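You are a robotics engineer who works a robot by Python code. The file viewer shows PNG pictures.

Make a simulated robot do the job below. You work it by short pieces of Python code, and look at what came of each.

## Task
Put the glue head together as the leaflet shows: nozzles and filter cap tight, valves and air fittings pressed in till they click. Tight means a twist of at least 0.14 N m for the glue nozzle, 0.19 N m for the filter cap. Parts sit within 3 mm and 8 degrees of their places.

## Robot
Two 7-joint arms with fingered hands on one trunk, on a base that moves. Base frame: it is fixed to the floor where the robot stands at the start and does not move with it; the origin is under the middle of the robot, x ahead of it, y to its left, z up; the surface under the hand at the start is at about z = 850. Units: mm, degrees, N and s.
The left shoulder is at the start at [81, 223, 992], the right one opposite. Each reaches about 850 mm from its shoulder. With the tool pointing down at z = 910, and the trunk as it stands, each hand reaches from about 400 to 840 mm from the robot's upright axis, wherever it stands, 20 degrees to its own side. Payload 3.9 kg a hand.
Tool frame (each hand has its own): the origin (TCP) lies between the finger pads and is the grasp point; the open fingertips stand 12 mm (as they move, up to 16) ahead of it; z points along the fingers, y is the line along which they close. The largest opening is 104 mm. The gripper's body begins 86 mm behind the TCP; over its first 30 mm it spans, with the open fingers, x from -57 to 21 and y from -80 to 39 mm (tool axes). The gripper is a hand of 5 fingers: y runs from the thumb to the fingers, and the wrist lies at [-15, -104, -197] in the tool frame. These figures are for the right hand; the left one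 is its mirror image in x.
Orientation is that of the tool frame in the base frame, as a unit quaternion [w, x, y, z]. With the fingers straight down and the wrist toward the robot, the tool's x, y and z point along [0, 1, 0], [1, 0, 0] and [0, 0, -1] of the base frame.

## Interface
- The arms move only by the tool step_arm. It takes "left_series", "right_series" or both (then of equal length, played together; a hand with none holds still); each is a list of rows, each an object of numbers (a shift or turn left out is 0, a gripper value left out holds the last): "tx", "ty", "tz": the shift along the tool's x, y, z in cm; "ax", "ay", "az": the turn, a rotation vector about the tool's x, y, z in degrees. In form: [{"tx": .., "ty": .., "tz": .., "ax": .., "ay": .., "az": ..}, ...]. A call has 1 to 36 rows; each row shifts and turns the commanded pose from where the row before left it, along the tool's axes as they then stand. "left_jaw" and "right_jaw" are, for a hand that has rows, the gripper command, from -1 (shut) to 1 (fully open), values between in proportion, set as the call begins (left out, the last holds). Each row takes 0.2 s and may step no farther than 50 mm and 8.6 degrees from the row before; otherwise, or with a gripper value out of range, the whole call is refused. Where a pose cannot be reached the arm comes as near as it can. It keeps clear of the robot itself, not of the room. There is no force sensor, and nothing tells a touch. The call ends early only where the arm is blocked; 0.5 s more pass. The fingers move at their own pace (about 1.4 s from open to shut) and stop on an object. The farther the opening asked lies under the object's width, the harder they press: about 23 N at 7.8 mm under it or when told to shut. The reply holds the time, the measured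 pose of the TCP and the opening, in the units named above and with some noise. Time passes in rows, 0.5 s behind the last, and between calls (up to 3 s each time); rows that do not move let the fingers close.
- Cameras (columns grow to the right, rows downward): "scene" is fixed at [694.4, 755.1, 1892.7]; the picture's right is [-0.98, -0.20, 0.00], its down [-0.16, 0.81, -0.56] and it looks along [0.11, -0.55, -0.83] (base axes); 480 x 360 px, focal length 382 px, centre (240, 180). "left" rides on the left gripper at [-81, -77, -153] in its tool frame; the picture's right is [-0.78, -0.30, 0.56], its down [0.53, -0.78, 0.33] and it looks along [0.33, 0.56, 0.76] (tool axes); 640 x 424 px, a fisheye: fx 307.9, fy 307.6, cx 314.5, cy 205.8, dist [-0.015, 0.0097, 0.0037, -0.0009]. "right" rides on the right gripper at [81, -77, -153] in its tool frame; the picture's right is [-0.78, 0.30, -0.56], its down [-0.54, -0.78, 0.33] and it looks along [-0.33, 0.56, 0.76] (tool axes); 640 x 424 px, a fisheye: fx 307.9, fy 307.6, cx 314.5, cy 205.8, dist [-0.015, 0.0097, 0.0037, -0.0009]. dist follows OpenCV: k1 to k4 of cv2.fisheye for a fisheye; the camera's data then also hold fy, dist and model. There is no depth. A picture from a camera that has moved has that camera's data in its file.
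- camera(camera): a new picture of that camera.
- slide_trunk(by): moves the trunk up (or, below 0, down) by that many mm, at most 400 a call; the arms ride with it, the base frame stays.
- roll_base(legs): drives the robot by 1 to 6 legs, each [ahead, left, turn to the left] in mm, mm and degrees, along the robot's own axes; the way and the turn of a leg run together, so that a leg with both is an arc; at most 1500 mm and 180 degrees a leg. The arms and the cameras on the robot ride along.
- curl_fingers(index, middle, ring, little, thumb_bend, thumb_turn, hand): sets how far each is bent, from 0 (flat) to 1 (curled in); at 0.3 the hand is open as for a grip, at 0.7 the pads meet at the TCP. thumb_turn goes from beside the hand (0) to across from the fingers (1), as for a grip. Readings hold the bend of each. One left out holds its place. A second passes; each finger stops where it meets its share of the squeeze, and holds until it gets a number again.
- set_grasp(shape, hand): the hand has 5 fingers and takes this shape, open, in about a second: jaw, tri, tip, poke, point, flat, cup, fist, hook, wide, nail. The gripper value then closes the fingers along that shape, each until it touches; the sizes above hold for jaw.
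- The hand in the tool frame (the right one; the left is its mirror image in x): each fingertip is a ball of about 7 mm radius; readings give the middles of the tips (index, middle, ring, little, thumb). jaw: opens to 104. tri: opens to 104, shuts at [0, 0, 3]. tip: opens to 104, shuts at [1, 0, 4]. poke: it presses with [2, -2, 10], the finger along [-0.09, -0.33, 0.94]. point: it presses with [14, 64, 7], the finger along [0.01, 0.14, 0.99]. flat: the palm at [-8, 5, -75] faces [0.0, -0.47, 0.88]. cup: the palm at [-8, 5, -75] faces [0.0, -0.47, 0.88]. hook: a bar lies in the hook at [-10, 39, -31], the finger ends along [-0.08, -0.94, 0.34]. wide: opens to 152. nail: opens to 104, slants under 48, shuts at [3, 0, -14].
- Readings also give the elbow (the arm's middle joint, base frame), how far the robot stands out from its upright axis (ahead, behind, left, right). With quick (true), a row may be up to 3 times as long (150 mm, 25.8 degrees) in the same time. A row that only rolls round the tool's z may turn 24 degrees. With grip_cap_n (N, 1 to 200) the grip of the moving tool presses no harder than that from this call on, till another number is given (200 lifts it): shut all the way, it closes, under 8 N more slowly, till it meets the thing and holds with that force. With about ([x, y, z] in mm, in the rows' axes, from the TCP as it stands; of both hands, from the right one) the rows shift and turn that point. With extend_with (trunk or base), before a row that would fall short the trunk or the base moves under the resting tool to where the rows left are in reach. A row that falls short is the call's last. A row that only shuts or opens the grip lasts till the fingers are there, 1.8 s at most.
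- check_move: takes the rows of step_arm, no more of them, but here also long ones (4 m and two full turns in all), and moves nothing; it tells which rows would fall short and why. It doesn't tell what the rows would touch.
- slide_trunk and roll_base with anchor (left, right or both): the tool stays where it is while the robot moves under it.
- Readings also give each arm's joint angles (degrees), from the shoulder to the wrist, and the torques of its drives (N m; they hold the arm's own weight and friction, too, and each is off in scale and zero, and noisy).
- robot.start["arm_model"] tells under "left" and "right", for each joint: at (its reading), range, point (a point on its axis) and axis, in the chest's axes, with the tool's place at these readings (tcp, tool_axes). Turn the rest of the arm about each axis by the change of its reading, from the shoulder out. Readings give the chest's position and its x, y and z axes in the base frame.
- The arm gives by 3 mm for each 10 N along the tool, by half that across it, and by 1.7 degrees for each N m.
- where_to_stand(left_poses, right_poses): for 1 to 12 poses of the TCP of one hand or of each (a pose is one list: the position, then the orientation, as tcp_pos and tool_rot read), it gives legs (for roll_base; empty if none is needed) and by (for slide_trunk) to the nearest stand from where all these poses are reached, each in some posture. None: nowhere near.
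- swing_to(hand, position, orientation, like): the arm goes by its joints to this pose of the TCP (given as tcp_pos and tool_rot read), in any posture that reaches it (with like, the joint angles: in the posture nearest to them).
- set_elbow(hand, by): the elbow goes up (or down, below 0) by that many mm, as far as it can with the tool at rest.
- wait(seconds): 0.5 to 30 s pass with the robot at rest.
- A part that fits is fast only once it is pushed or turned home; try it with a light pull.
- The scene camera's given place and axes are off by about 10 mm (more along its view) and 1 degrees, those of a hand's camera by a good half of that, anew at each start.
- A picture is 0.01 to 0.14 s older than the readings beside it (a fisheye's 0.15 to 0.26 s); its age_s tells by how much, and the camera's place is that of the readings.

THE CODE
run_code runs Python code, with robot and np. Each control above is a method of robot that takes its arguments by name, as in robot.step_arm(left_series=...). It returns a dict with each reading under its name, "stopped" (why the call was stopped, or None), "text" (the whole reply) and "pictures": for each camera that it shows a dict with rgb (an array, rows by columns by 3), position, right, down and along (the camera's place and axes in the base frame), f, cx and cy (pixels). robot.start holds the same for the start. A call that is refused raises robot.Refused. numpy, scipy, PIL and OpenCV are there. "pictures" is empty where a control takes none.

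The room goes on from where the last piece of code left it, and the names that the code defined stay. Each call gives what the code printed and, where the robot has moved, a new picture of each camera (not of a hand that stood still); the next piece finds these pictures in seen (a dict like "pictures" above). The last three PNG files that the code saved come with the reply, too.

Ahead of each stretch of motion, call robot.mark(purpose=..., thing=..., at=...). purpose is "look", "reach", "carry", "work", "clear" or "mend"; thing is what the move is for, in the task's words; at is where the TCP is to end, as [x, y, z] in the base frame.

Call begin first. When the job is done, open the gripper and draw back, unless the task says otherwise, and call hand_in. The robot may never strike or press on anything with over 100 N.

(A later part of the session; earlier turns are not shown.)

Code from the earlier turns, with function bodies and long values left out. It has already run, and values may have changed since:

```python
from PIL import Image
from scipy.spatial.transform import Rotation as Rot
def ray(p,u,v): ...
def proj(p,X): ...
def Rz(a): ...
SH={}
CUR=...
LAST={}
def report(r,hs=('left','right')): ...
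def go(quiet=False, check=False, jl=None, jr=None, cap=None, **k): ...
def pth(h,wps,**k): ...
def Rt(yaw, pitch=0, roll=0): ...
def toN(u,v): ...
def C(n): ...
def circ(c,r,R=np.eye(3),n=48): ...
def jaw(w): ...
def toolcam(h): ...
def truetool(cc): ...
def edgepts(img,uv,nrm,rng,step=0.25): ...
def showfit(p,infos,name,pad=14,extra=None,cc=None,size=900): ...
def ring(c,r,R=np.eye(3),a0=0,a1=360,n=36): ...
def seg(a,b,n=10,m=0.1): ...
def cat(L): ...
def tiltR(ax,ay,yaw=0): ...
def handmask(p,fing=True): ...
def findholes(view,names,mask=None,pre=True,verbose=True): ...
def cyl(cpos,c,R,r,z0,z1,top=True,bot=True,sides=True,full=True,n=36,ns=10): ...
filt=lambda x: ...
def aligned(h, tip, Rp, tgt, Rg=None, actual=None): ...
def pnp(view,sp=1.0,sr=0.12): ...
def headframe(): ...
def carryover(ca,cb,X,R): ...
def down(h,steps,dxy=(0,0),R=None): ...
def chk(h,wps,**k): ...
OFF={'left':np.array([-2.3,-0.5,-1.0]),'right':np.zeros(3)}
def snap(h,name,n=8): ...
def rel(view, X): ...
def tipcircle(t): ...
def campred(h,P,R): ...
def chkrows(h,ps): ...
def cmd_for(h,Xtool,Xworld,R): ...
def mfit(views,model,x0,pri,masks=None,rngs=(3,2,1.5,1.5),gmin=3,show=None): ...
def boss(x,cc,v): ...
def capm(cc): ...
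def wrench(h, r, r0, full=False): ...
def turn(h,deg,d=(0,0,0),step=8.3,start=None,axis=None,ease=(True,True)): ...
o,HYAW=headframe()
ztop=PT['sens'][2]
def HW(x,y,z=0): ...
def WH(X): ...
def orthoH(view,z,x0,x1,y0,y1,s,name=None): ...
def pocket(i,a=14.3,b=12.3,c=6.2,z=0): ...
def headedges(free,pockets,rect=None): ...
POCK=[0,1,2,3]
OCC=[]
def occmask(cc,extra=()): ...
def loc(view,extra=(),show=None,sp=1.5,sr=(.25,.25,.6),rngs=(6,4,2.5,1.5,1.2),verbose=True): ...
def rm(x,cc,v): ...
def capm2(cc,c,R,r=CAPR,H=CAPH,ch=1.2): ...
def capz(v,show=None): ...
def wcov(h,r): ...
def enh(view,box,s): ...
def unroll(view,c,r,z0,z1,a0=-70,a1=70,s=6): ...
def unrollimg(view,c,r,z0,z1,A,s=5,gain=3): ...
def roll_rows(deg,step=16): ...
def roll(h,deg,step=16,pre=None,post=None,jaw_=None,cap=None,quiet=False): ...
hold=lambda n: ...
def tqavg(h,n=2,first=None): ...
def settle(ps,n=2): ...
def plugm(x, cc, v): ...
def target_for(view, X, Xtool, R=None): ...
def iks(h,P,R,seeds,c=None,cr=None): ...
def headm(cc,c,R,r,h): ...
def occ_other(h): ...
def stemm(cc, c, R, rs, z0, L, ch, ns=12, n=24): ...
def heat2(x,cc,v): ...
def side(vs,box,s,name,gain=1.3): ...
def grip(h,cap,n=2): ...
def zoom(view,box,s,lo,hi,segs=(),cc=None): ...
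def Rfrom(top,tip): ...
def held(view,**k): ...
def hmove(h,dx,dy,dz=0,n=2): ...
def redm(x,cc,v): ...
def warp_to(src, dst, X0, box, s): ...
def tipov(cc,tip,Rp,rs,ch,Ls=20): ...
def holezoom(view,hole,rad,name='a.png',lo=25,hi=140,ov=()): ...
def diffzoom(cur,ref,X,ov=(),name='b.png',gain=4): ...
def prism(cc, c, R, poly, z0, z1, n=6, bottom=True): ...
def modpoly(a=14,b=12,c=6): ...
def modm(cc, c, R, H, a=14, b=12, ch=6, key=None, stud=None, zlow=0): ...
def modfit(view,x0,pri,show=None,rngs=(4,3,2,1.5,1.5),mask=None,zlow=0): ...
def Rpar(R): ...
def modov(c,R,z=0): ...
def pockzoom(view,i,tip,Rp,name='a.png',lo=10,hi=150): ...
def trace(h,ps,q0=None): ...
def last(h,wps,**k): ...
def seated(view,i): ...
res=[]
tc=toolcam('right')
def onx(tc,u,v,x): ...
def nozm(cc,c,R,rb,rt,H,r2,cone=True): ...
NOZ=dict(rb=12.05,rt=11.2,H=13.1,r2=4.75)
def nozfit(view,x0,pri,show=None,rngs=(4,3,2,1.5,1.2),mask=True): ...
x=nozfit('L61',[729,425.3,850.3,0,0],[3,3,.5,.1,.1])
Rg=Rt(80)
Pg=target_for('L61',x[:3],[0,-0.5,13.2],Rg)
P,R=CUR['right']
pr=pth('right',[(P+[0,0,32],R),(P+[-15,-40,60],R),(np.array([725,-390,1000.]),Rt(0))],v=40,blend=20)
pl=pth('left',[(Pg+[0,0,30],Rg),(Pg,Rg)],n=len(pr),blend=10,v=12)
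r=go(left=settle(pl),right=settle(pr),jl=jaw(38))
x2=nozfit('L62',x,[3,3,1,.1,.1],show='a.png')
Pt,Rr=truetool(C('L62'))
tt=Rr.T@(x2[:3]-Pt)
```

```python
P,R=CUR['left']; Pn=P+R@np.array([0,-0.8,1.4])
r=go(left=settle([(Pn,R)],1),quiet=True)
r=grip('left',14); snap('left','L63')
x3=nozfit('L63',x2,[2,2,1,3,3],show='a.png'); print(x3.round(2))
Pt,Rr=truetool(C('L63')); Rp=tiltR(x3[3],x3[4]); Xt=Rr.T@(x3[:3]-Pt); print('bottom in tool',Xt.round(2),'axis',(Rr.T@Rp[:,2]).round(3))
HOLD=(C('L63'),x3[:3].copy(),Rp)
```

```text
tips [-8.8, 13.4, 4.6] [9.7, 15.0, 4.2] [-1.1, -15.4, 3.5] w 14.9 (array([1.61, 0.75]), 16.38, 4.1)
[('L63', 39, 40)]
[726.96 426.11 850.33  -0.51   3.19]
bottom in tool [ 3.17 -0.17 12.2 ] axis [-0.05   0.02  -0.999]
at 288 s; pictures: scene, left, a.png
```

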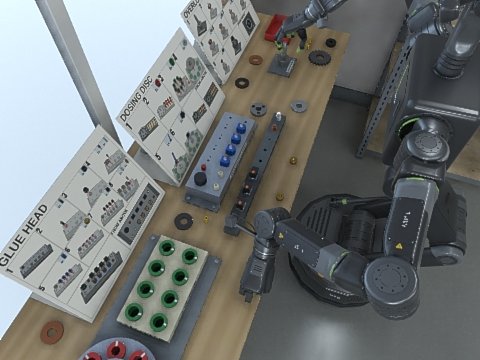

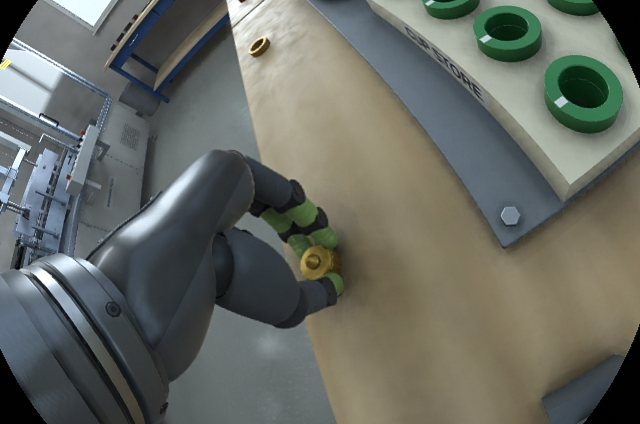

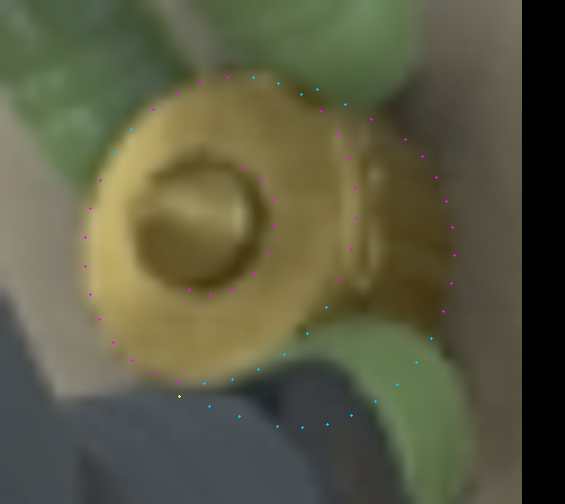

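```python
OFF['left']=np.array([-1.9,-0.6,-1.8])
Xt=np.array([2.6,-0.1,12.2]); Rg=Rt(75)
Pg=cmd_for('left',Xt,HW(-55,-7,42),Rg)
robot.mark(purpose='carry',thing='first nozzle to its stud',at=Pg.round().tolist())
P,R=CUR['left']
ps=pth('left',[(P+[0,0,30],R),(P+[20,-70,105],R),(Pg+[-15,40,28],Rg),(Pg+[0,0,12],Rg),(Pg,Rg)],v=36,blend=20)
r=go(left=settle(ps))
c,tip,Rp=held('L64',show='b.png')
x=nozfit('L64',list(tip)+[0,0],[2,2,.7,3,3],show='a.png'); print(WH(x[:3]).round(2),x[3:].round(2),r['left_fingertips'])
for i in range(4): seated('L64',i)
```

```text
left P [871.8  68.2 958.4] err [-1.4 -2.  -2.4] rerr [ 0.2 -0.  -0.4] w 14.7 q [104.9, 25.5, -112.6, 88.6, 80.1, -103.5, 143.0] tq [16.35, 0.31, 5.99, -1.13, -0.42, -0.66, 0.05] elb [697.2, 235.8, 1237.6]
t 292.4 stopped None chest [313.4, -58.4, 1178.3]
loc L64 160 / 160 rms 0.12 vd [ 0.4   0.89 -1.48 -0.2   0.01 -0.07] off [-1.46 -0.82 -4.18] [-0.   -0.03 -0.42]
tip [-55.09  -7.14  39.62] tilt [-0.8  3.   5.1]
[('L64', 36, 40)]
[-54.86  -7.17  39.76] [0.34 0.79] [[-9.1, 12.0, 3.8], [9.7, 15.0, 4.2], [24.6, -4.3, -66.1], [37.1, -6.0, -70.7], [-0.4, -16.4, 2.8]]
[('L64', 34, 40)]
module 0 [-55.04  -7.23 -19.34] [-10.98   0.2   -0.14]
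[('L64', 62, 67)]
module 1 [-55.14 -55.07 -21.04] [-10.24  -0.27  -0.14]
[('L64', 60, 63)]
module 2 [ -54.64 -102.93  -19.74] [-9.55 -0.03 -0.01]
[('L64', 0, 0)]
module 3 [ -55.  -151.   -21.5] [-10.47   0.     0.  ]
at 292 s; pictures: scene, left, b.png, a.png
```

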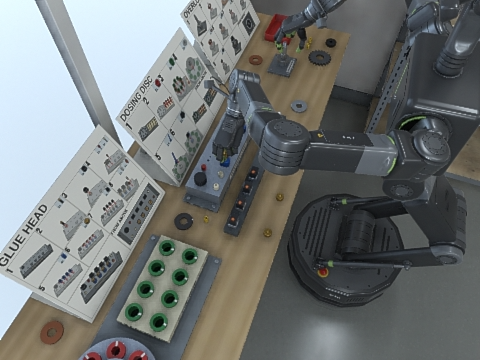

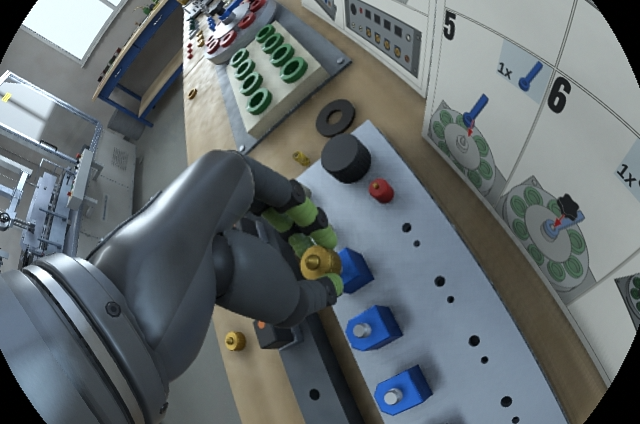

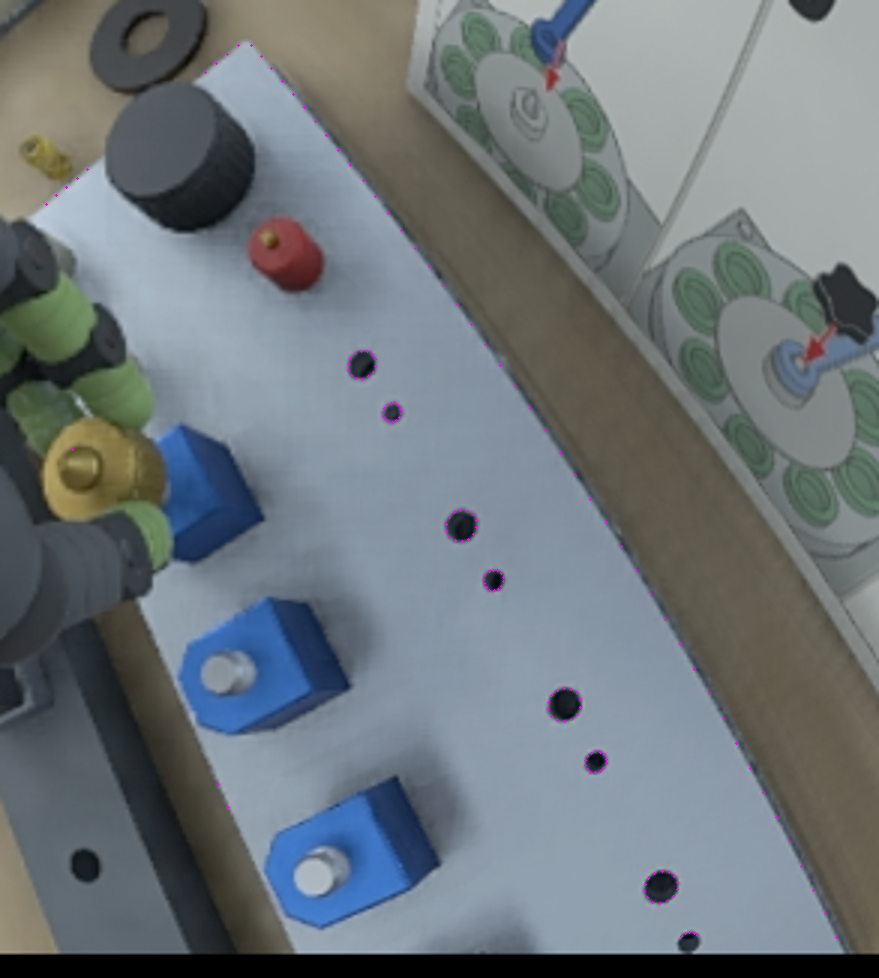

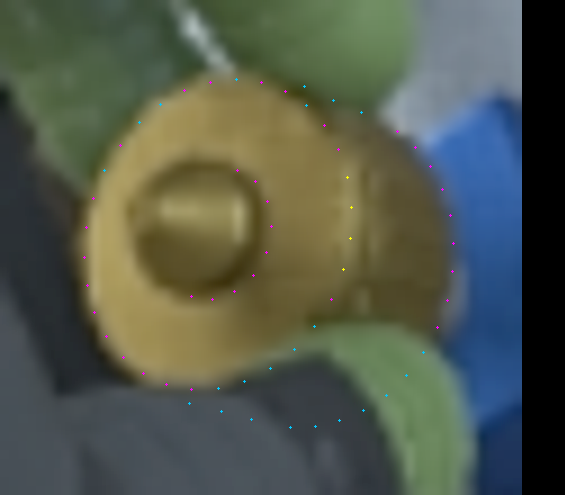

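```python
def studm(cc,c,r,h,rt):
    v=cc['position']-c; az=np.degrees(np.arctan2(v[1],v[0]))
    return cat([ring(c+[0,0,h],rt,np.eye(3),n=20),ring(c,r,np.eye(3),az-85,az+85,10)])
STUD={}
for i,vs in [(0,['R17','R21','R25','R30','R34','R38','L60']),(1,['R25','R30','R34','R38','L64']),(2,['R34','R35','R38','L64']),(3,['R38','R39'])]:
    if i==3: loc('R39')
    x=mfit(vs,lambda x,cc,v: studm(cc,x[:3],*x[3:]),list(HW(-55,-7-48*i,23))+[4.2,9,3.8],[1.5,1.5,1.5,.7,2,.7],rngs=(2,1.5,1.2,1),show='a.png' if i==1 else None); print(i,WH(x[:3]).round(2),x[3:].round(2),'top',WH(x[:3]+[0,0,x[4]]).round(2))
    STUD[i]=x
for i,vs in [(0,['R25','R30','R34','R38']),(1,['R25','R30','R34','R38','L64']),(2,['R34','R35','R38','L64'])]:
    y=modfit(vs,list(HW(-55,-7-48*i,-21.5))+[HYAW,0,0],[.6,.6,3,2,.3,.3],zlow=23); print('module',i,WH(y[:3]+tiltR(y[4],y[5],y[3])@[0,0,44.5]).round(2),y[3:].round(2))
```

```text
[('R17', 30, 30), ('R21', 29, 29), ('R25', 30, 30), ('R30', 30, 30), ('R34', 30, 30), ('R38', 30, 30), ('L60', 30, 30)]
0 [-55.1   -7.17  24.72] [4.91 8.28 4.04] top [-55.1   -7.17  33.  ]
[('R25', 30, 30), ('R30', 29, 29), ('R34', 30, 30), ('R38', 30, 30), ('L64', 30, 30)]
1 [-55.28 -54.91  24.98] [4.91 8.27 3.98] top [-55.28 -54.91  33.25]
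[('R34', 30, 30), ('R35', 30, 30), ('R38', 30, 30), ('L64', 30, 30)]
2 [ -55.14 -102.92   25.22] [4.9  8.04 3.98] top [ -55.14 -102.92   33.25]
loc R39 82 / 82 rms 0.16 vd [-0.78 -0.59 -0.41  0.01 -0.01 -0.09] off [-1.5  -0.83  2.53] [-0.12  0.12  0.23]
[('R38', 30, 30), ('R39', 10, 10)]
3 [ -54.93 -150.78   24.63] [4.64 8.57 3.96] top [ -54.93 -150.78   33.2 ]
[('R25', 69, 75), ('R30', 68, 74), ('R34', 67, 70), ('R38', 65, 68)]
module 0 [-55.42  -7.36  23.9 ] [-10.39  -0.5    0.88]
[('R25', 69, 74), ('R30', 72, 74), ('R34', 66, 73), ('R38', 60, 72), ('L64', 58, 67)]
module 1 [-55.33 -54.96  23.44] [-10.07  -0.27   0.7 ]
[('R34', 69, 74), ('R35', 69, 73), ('R38', 68, 75), ('L64', 59, 63)]
module 2 [ -55.23 -103.03   23.33] [-8.46 -0.27  0.73]
at 292 s; pictures: a.png
```

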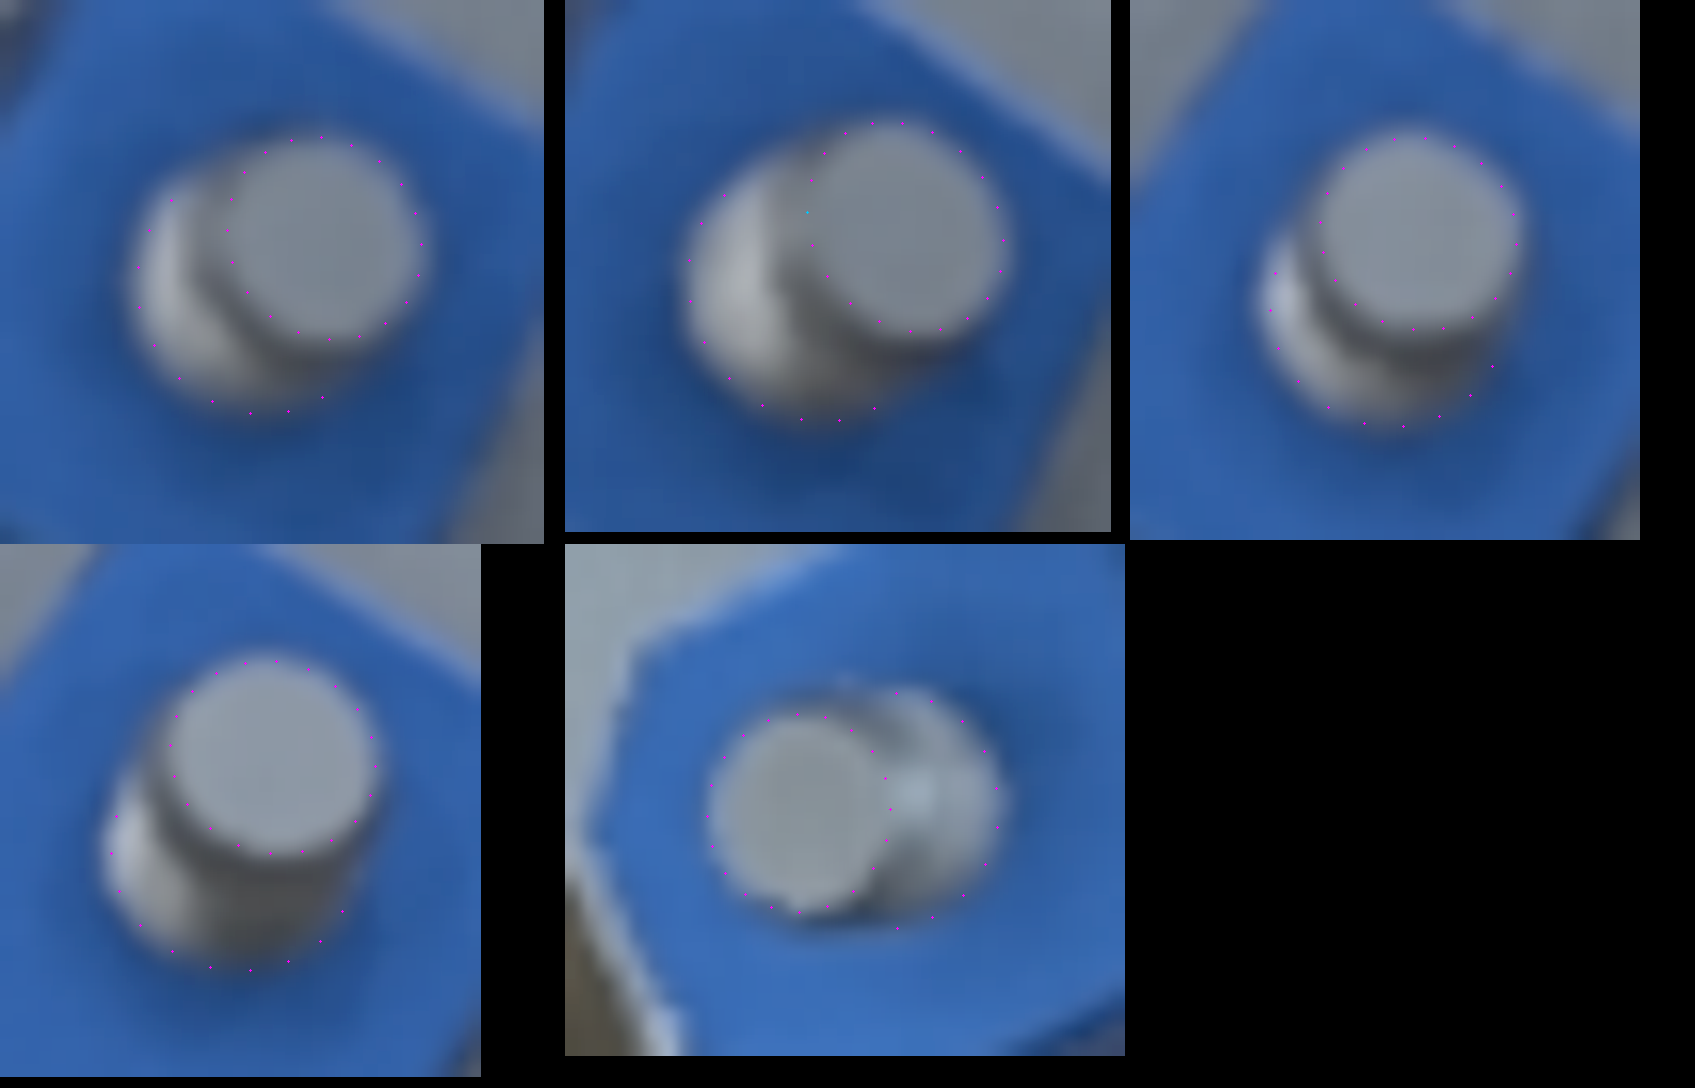

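```python
def nozheld(view,show='a.png',pri=(1.5,1.5,.8,3,3)):
    c,tip,Rp=held(view); x=nozfit(view,list(tip)+Rpar(Rp)[1:],pri,show=show); print('fit',WH(x[:3]).round(2),x[3:].round(2),'top',WH(x[:3]+tiltR(x[3],x[4])[:,2]*13.1).round(2)); return x
HOLD=(C('L64'),x[:3].copy(),np.eye(3)) if False else HOLD
x=nozfit('L64',list(tip)+[0,0],[2,2,.7,3,3]); HOLD=(C('L64'),x[:3].copy(),tiltR(x[3],x[4]))
r0=LAST['r']; d=Rz(HYAW)@np.array([-0.2,0,0])
r=go(left=settle(down('left',[2,2,1.5,1.3,1.2,1.2],dxy=d[:2])))
print(wrench('left',r,r0),r['left_fingertips'])
x=nozheld('L65')
```

```text
[('L64', 36, 40)]
left P [871.   69.2 949. ] err [-2.  -1.  -2.6] rerr [ 0.2 -0.  -0.3] w 14.7 q [104.0, 25.5, -112.9, 88.6, 79.5, -102.9, 143.4] tq [15.72, -0.77, 5.82, -1.48, -0.53, -0.6, 0.08] elb [698.0, 235.3, 1232.5]
t 294.0 stopped None chest [313.4, -58.5, 1178.3]
[-1.25  1.49  1.25 -0.37 -0.07 -0.12] [[-9.1, 12.0, 3.8], [9.7, 15.0, 4.2], [24.6, -4.3, -66.1], [37.1, -6.0, -70.7], [-0.4, -16.4, 2.8]]
loc L65 154 / 154 rms 0.11 vd [ 0.46  1.09 -0.27 -0.1   0.05 -0.02] off [-1.69  0.2  -2.79] [ 0.06  0.02 -0.44]
tip [-55.48  -6.2   31.96] tilt [ 0.3  0.9 10.5]
[('L65', 37, 37)]
fit [-55.27  -6.22  32.36] [1.99 1.5 ] top [-54.85  -6.6   45.44]
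at 294 s; pictures: scene, left, a.png
```

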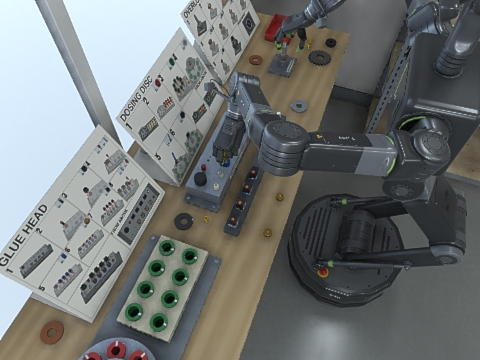

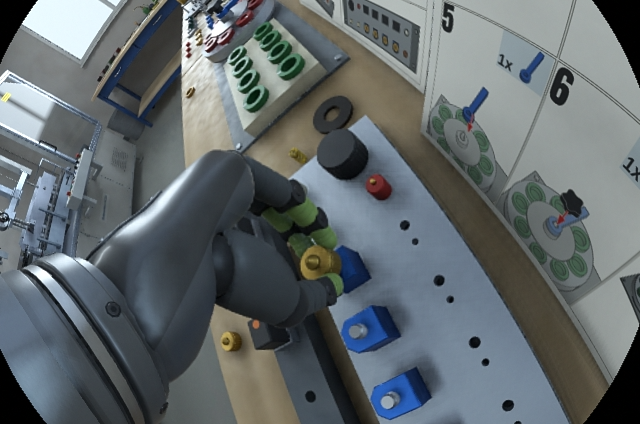

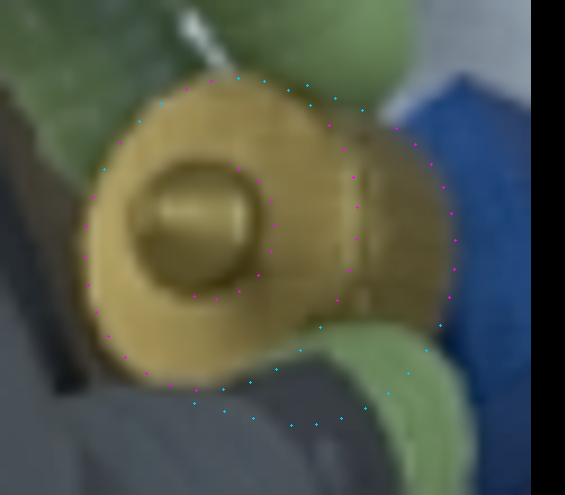

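```python
d=Rz(HYAW)@np.array([0.2,-0.8,0])
r=go(left=settle(down('left',[0,1,1,1,1,1],dxy=d[:2])))
print(wrench('left',r,r0),r['left_fingertips'])
x=nozheld('L66')
```

```text
left P [870.2  68.3 945.4] err [-2.8 -1.1 -1.2] rerr [ 0.2 -0.  -0.4] w 15.3 q [103.5, 25.3, -113.0, 88.7, 79.1, -102.7, 143.8] tq [15.01, -0.04, 5.29, -0.15, -0.03, -0.34, 0.02] elb [700.8, 234.0, 1228.3]
t 296.1 stopped None chest [313.3, -58.5, 1178.3]
[1.76 0.48 3.11 0.03 0.22 0.09] [[-9.6, 12.6, 4.1], [9.7, 15.0, 4.2], [24.6, -4.3, -66.1], [37.1, -6.0, -70.7], [-0.8, -16.6, 2.4]]
loc L66 153 / 153 rms 0.14 vd [ 0.31  1.78 -0.57 -0.21  0.07 -0.1 ] off [-2.4   0.23 -1.91] [ 0.09 -0.14 -0.45]
tip [-55.95  -7.09  27.83] tilt [ 0.4  0.7 10.4]
[('L66', 34, 38)]
fit [-55.82  -6.37  28.67] [ 1.12 -0.52] top [-55.89  -6.64  41.77]
at 296 s; pictures: scene, left, a.png
```

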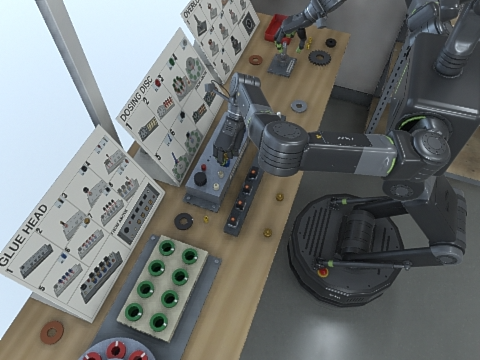

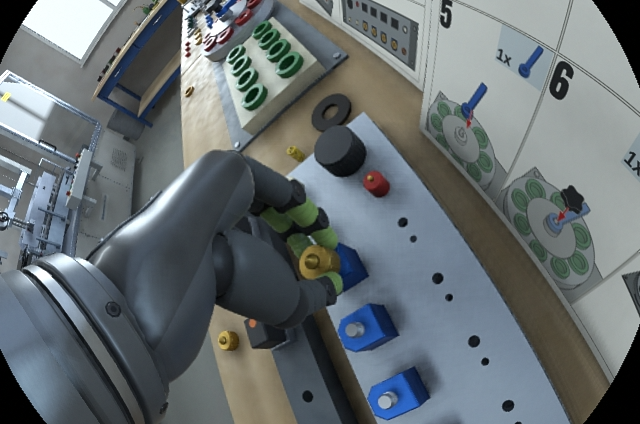

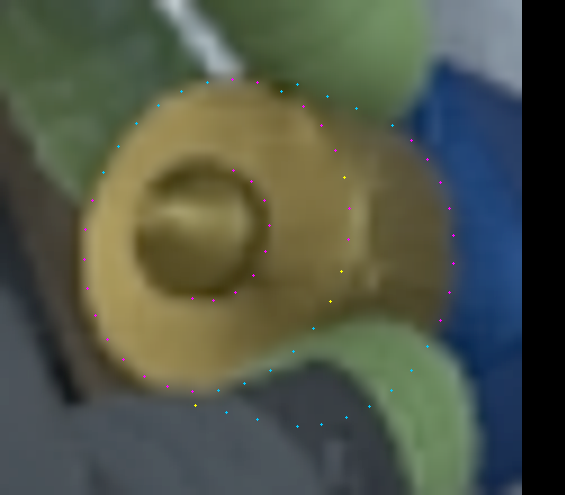

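```python
box=(292,236,356,292)
ims=[]
for v in ['L64','L65','L66']:
    ims.append(zoom(v,box,9,10,200))
ov=lambda z: [circ(HW(-55.1,-7.17,z),12,np.eye(3)),circ(HW(-55.1,-7.17,z+13.1),11.2,np.eye(3)),circ(HW(-55.1,-7.17,z+13.1),4.75,np.eye(3))]
ims2=[zoom('L66',box,9,10,200,ov(z)) for z in (27.5,29,30.5)]
Image.fromarray(np.vstack([np.hstack(ims),np.hstack(ims2)])).save('a.png')
x=nozfit('L66',list(HW(-55.1,-7.17,29))+[0,0],[.1,.1,3,1,1]); print(WH(x[:3]).round(2),x[3:].round(2))
```

```text
[('L66', 35, 37)]
[-55.13  -7.19  30.16] [ 0.67 -0.47]
at 296 s; pictures: a.png
```

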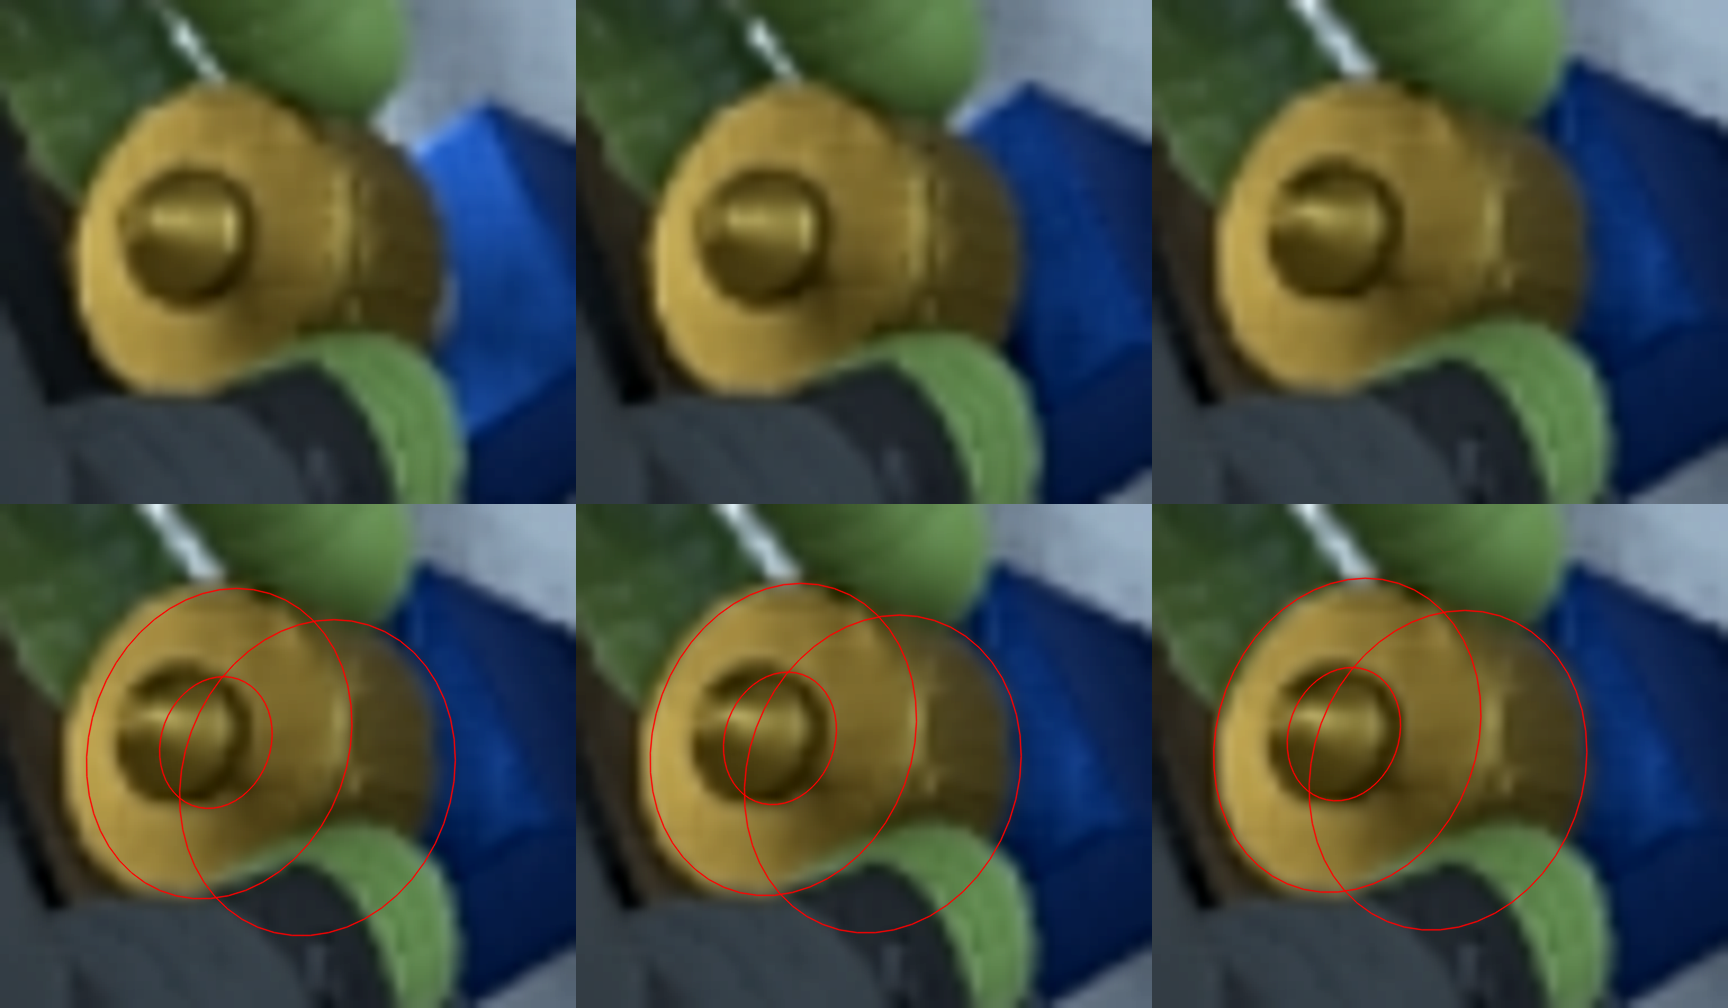

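```python
def rollab(h,deg,about,step=12,press=0,nh=2,jaw_=None,cap=None,quiet=False):
    P,R=CUR[h]; rows=[]; ab=np.array(about,float)
    if press: rows.append(dict(tz=press/10)); P=P+R[:,2]*press
    c=P+R@ab
    for a in roll_rows(deg,step): rows.append(dict(az=a)); R=R@Rot.from_euler('z',a,degrees=True).as_matrix()
    rows+=[dict(tz=0)]*nh; P=c-R@ab
    a={h+'_series':rows}
    if np.linalg.norm(ab)>0: a['about']=ab.tolist()
    if jaw_ is not None: a[h+'_jaw']=jaw_
    if cap is not None: a['grip_cap_n']=cap
    r=robot.step_arm(**a); CUR[h]=[np.array(P,float),R]; LAST['r']=r
    if not quiet or r['stopped']: report(r,(h,))
    if r['stopped']: print(r['text'])
    return r
print(roll_rows(-60,12))
def yawof(h): R=CUR[h][1]; return np.degrees(np.arctan2(R[1,1],R[0,1]))
def nozz(view,i,z0=28,show='a.png',extra=()):
    snap('left',view); c=loc(view,extra); s=STUD[i][:3].copy(); s[2]=ztop+z0
    x=nozfit(view,list(s)+[0,0],[.12,.12,3,.7,.7],show=show); Pt,Rr=truetool(c); print('nozzle z',WH(x[:3]).round(2),x[3:].round(1),'in tool',(Rr.T@(x[:3]-Pt)).round(2),'yaw',round(yawof('left'))); return x
Pt,Rr=truetool(C('L66')); ab=Rr.T@(x[:3]-Pt); print(ab)
robot.mark(purpose='work',thing='screw the first nozzle on',at=CUR['left'][0].round().tolist())
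r=rollab('left',-230,[ab[0]-0.4,ab[1],0],press=1.2)
print(r['left_fingertips'])
x=nozz('L67',0,29)
```

```text
[6.0, 12.0, 12.0, 12.0, 12.0, 6.0]
[ 2.09647728 -0.21537757  9.72970719]
left P [867.6  70.3 944.1] err [-2.8 -0.8 -1.3] rerr [ 0.1  0.1 -0.1] w 14.1 q [93.5, 27.2, -101.8, 51.0, 129.2, -102.5, -121.9] tq [16.45, -1.45, 4.88, -0.78, 0.66, -0.01, -0.01] elb [702.7, 239.7, 1181.7]
t 301.3 stopped None chest [313.3, -58.0, 1178.8]
[[-8.4, 11.3, 2.7], [7.8, 14.6, 4.2], [24.6, -4.3, -66.1], [37.1, -6.0, -70.7], [-0.8, -16.6, 2.4]]
loc L67 106 / 106 rms 0.15 vd [ 0.08 -0.22 -0.53  0.06 -0.07  0.01] off [-2.59 -0.73 -1.63] [ 0.12 -0.01  0.07]
[('L67', 30, 31)]
nozzle z [-54.94  -7.2   32.92] [0.6 1. ] in tool [ 0.76 -0.67  6.05] yaw -155
at 301 s; pictures: scene, left, a.png
```

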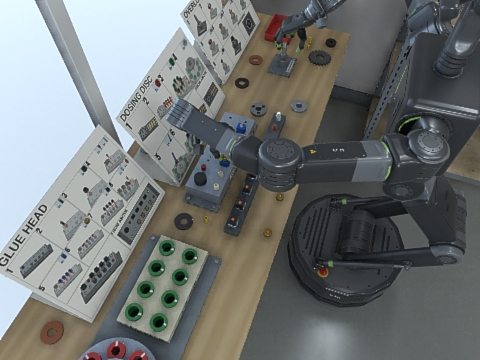

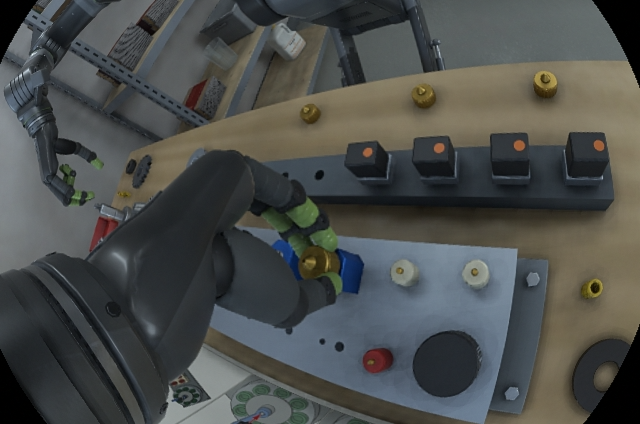

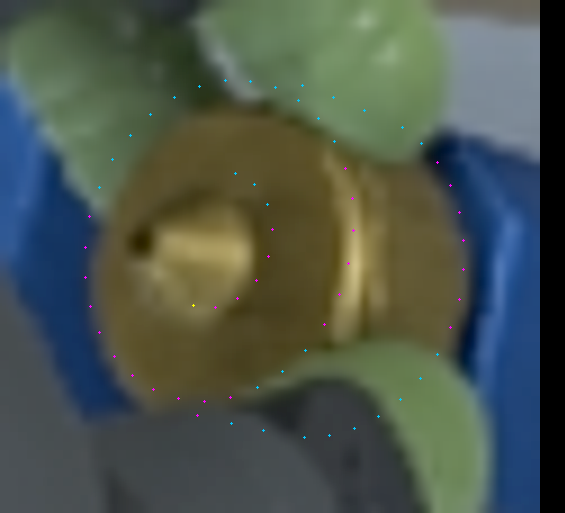

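```python
box=(292,236,356,292)
ims2=[zoom('L67',box,9,10,160)]+[zoom('L67',box,9,10,160,ov(z)) for z in (26,27.5,29,30.5,32)]
Image.fromarray(np.vstack([np.hstack(ims2[:3]),np.hstack(ims2[3:])])).save('a.png')
x=nozfit('L67',list(HW(-55.1,-7.17,29))+[0,0],[2,2,1.5,8,8],mask=False,show='b.png'); print(WH(x[:3]).round(2),x[3:].round(2))
print(wrench('left',r,r0))
```

```text
[('L67', 50, 55)]
[-53.75  -6.97  31.25] [ 4.57 -1.74]
[ 0.38  3.56  2.57  0.28 -0.22 -0.19]
at 301 s; pictures: a.png, b.png
```

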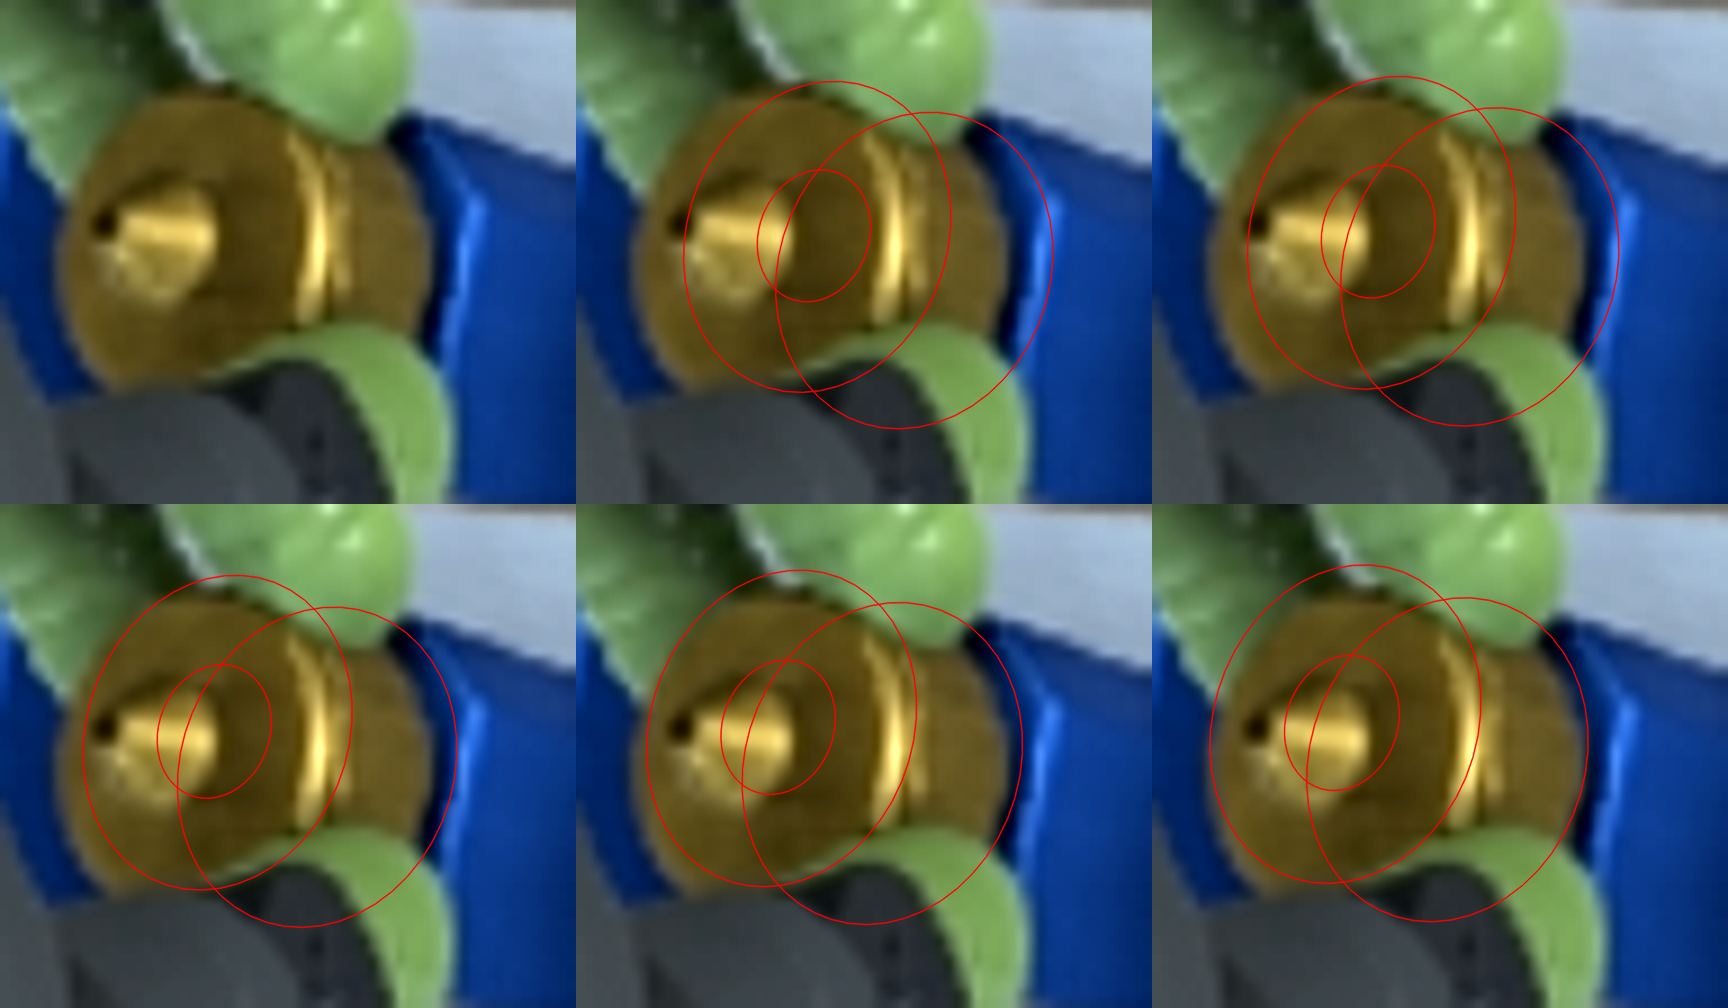

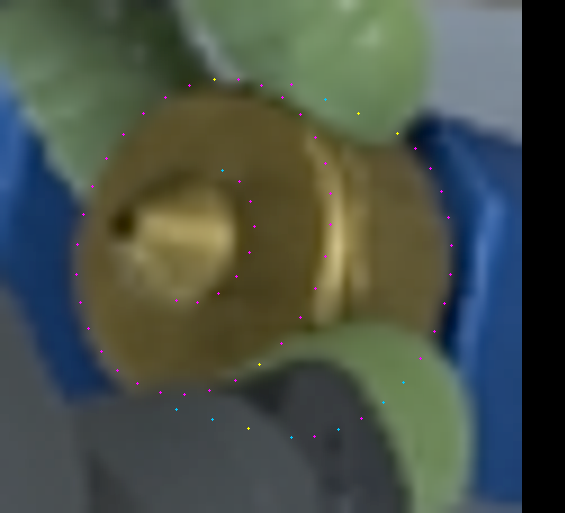

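```python
ims=[];info=[]
for v,i in [('L67',0),('L67',1),('L67',2),('L48',0),('L48',1),('L34',1),('L59',0),('L62',3)]:
    if v=='L62': n=x2[:3]
    else: n=np.array([[657.63,-16.45,850.4],[685.27,130.77,850.3],[706.9,257.2,850.3]][i])
    u,w=proj(C(v),n+[0,0,10]).round().astype(int)
    segs=[circ(n+[0,0,13.1],11.2,np.eye(3)),circ(n+[0,0,13.1],4.5,np.eye(3)),circ(n+[0,0,21],1.2,np.eye(3))]
    ims.append(zoom(v,(u-22,w-22,u+22,w+22),10,0,220,segs))
Image.fromarray(np.vstack([np.hstack(ims[:4]),np.hstack(ims[4:])])).save('a.png')
box=(262,226,372,306)
mo=lambda i,z: modov(HW(-55.1,-7.1-48*i,-21),Rz(HYAW),z)
Image.fromarray(zoom('L67',box,12,10,160,mo(0,45)+mo(0,21)+mo(1,45))).save('b.png')
```

```text
at 301 s; pictures: a.png, b.png
```

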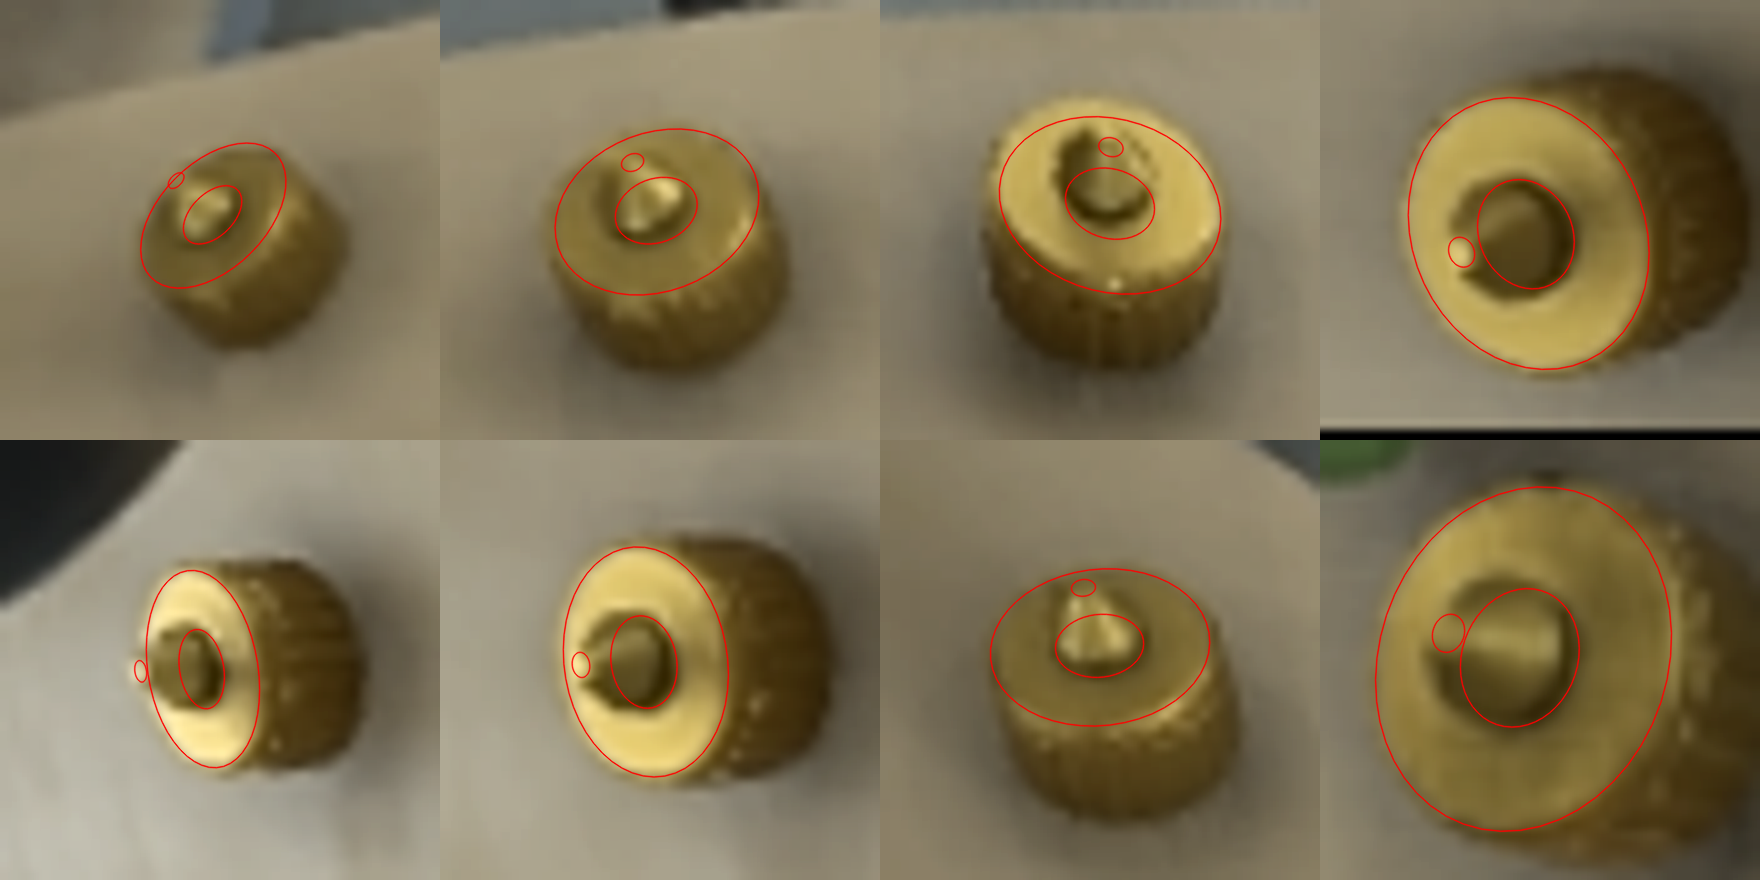

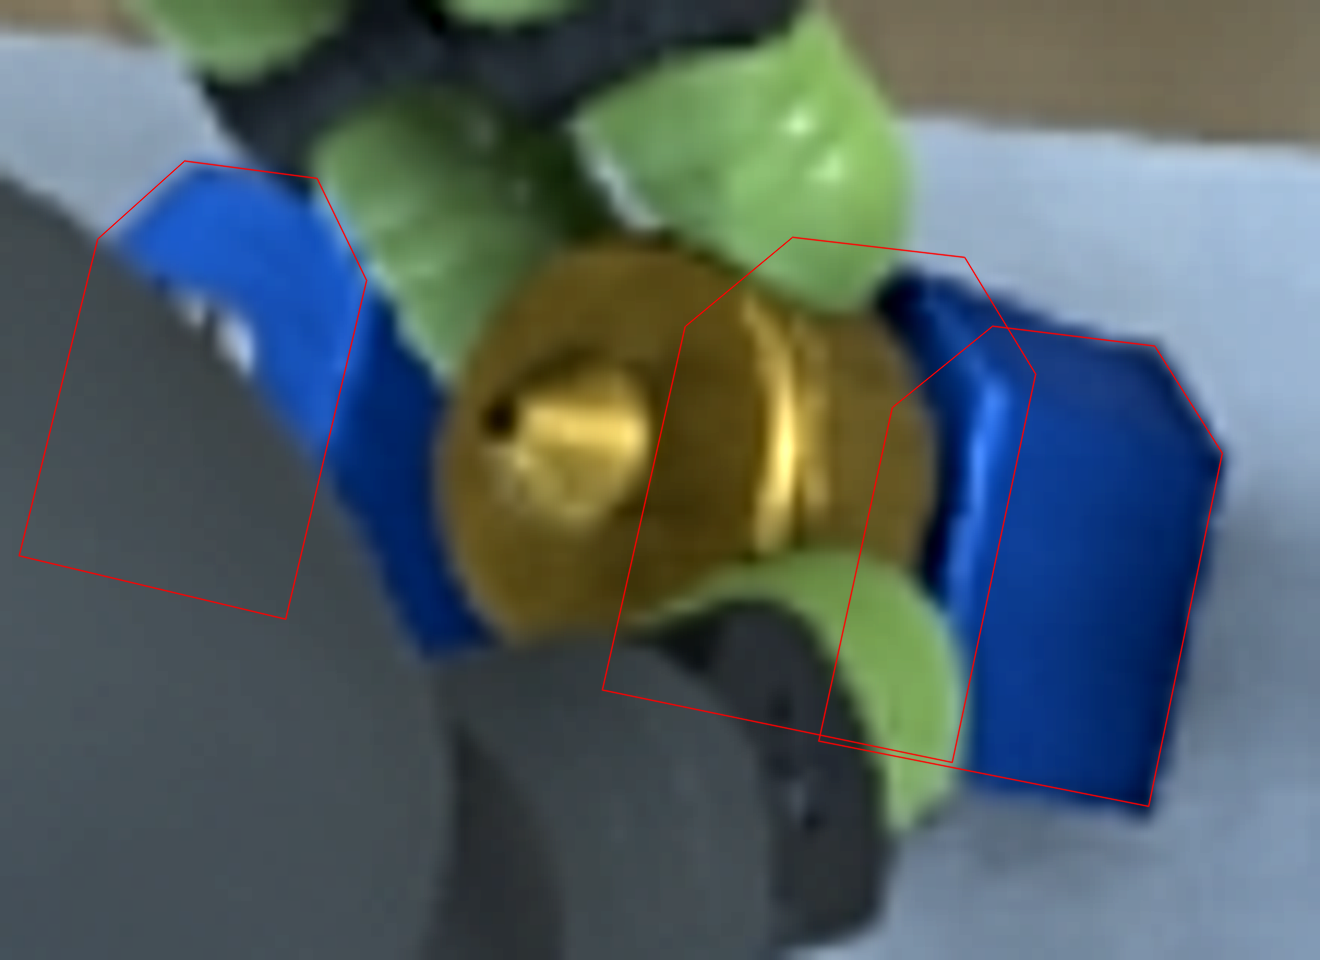

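```python
AB=np.array([2.3,-0.2,0]); PIVOFF=np.array([-2.3,-0.9,-2.2])
def pivot(i,zb,yaw,dz=0):
    R=Rt(yaw); s=STUD[i][:3].copy(); s[2]=ztop+zb+12.6+dz
    return s-PIVOFF-R@AB,R
def rewind(i,zb,yaw,op=31):
    P,R=pivot(i,zb,yawof('left'))
    go(left=[(CUR['left'][0],R),(P,R)],jl=jaw(op),quiet=True)
    return rollab('left',yaw-yawof('left'),AB,step=20,quiet=True)
r=rewind(0,29,70); report(r,('left',)); print(r['left_fingertips'])
x=nozz('L68',0,29)
y=nozfit('L68',x,[2,2,1.5,8,8],show='b.png'); print(WH(y[:3]).round(2),y[3:].round(2))
box=(282,226,372,306); Image.fromarray(zoom('L68',box,12,10,200,mo(0,45)+mo(0,21)+[circ(x[:3]+[0,0,21],1.2,np.eye(3))])).save('c.png')
```

```text
left P [870.4  68.7 946.1] err [-2.7 -1.6 -2.5] rerr [ 0.1 -0.1  0.2] w 30.3 q [103.8, 26.4, -113.3, 90.8, 77.1, -101.0, 141.0] tq [15.38, -1.12, 5.46, -1.6, -0.51, -0.5, -0.03] elb [698.2, 240.1, 1232.2]
t 306.2 stopped None chest [313.3, -59.6, 1180.5]
[[-9.1, 22.4, 4.7], [9.2, 22.5, 4.9], [24.9, -6.8, -56.1], [35.7, -7.7, -61.9], [0.4, -22.5, 2.6]]
loc L68 169 / 169 rms 0.12 vd [ 1.31  2.13  0.57 -0.28 -0.03  0.07] off [-2.01  0.34 -2.12] [-0.04 -0.23  0.15]
[('L68', 57, 58)]
nozzle z [-54.97  -7.09  28.64] [0.2 1.3] in tool [ 2.08 -1.36 13.03] yaw 70
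[('L68', 58, 58)]
[-54.95  -7.09  29.05] [1.57 2.65]
at 306 s; pictures: scene, left, a.png, b.png, c.png
```

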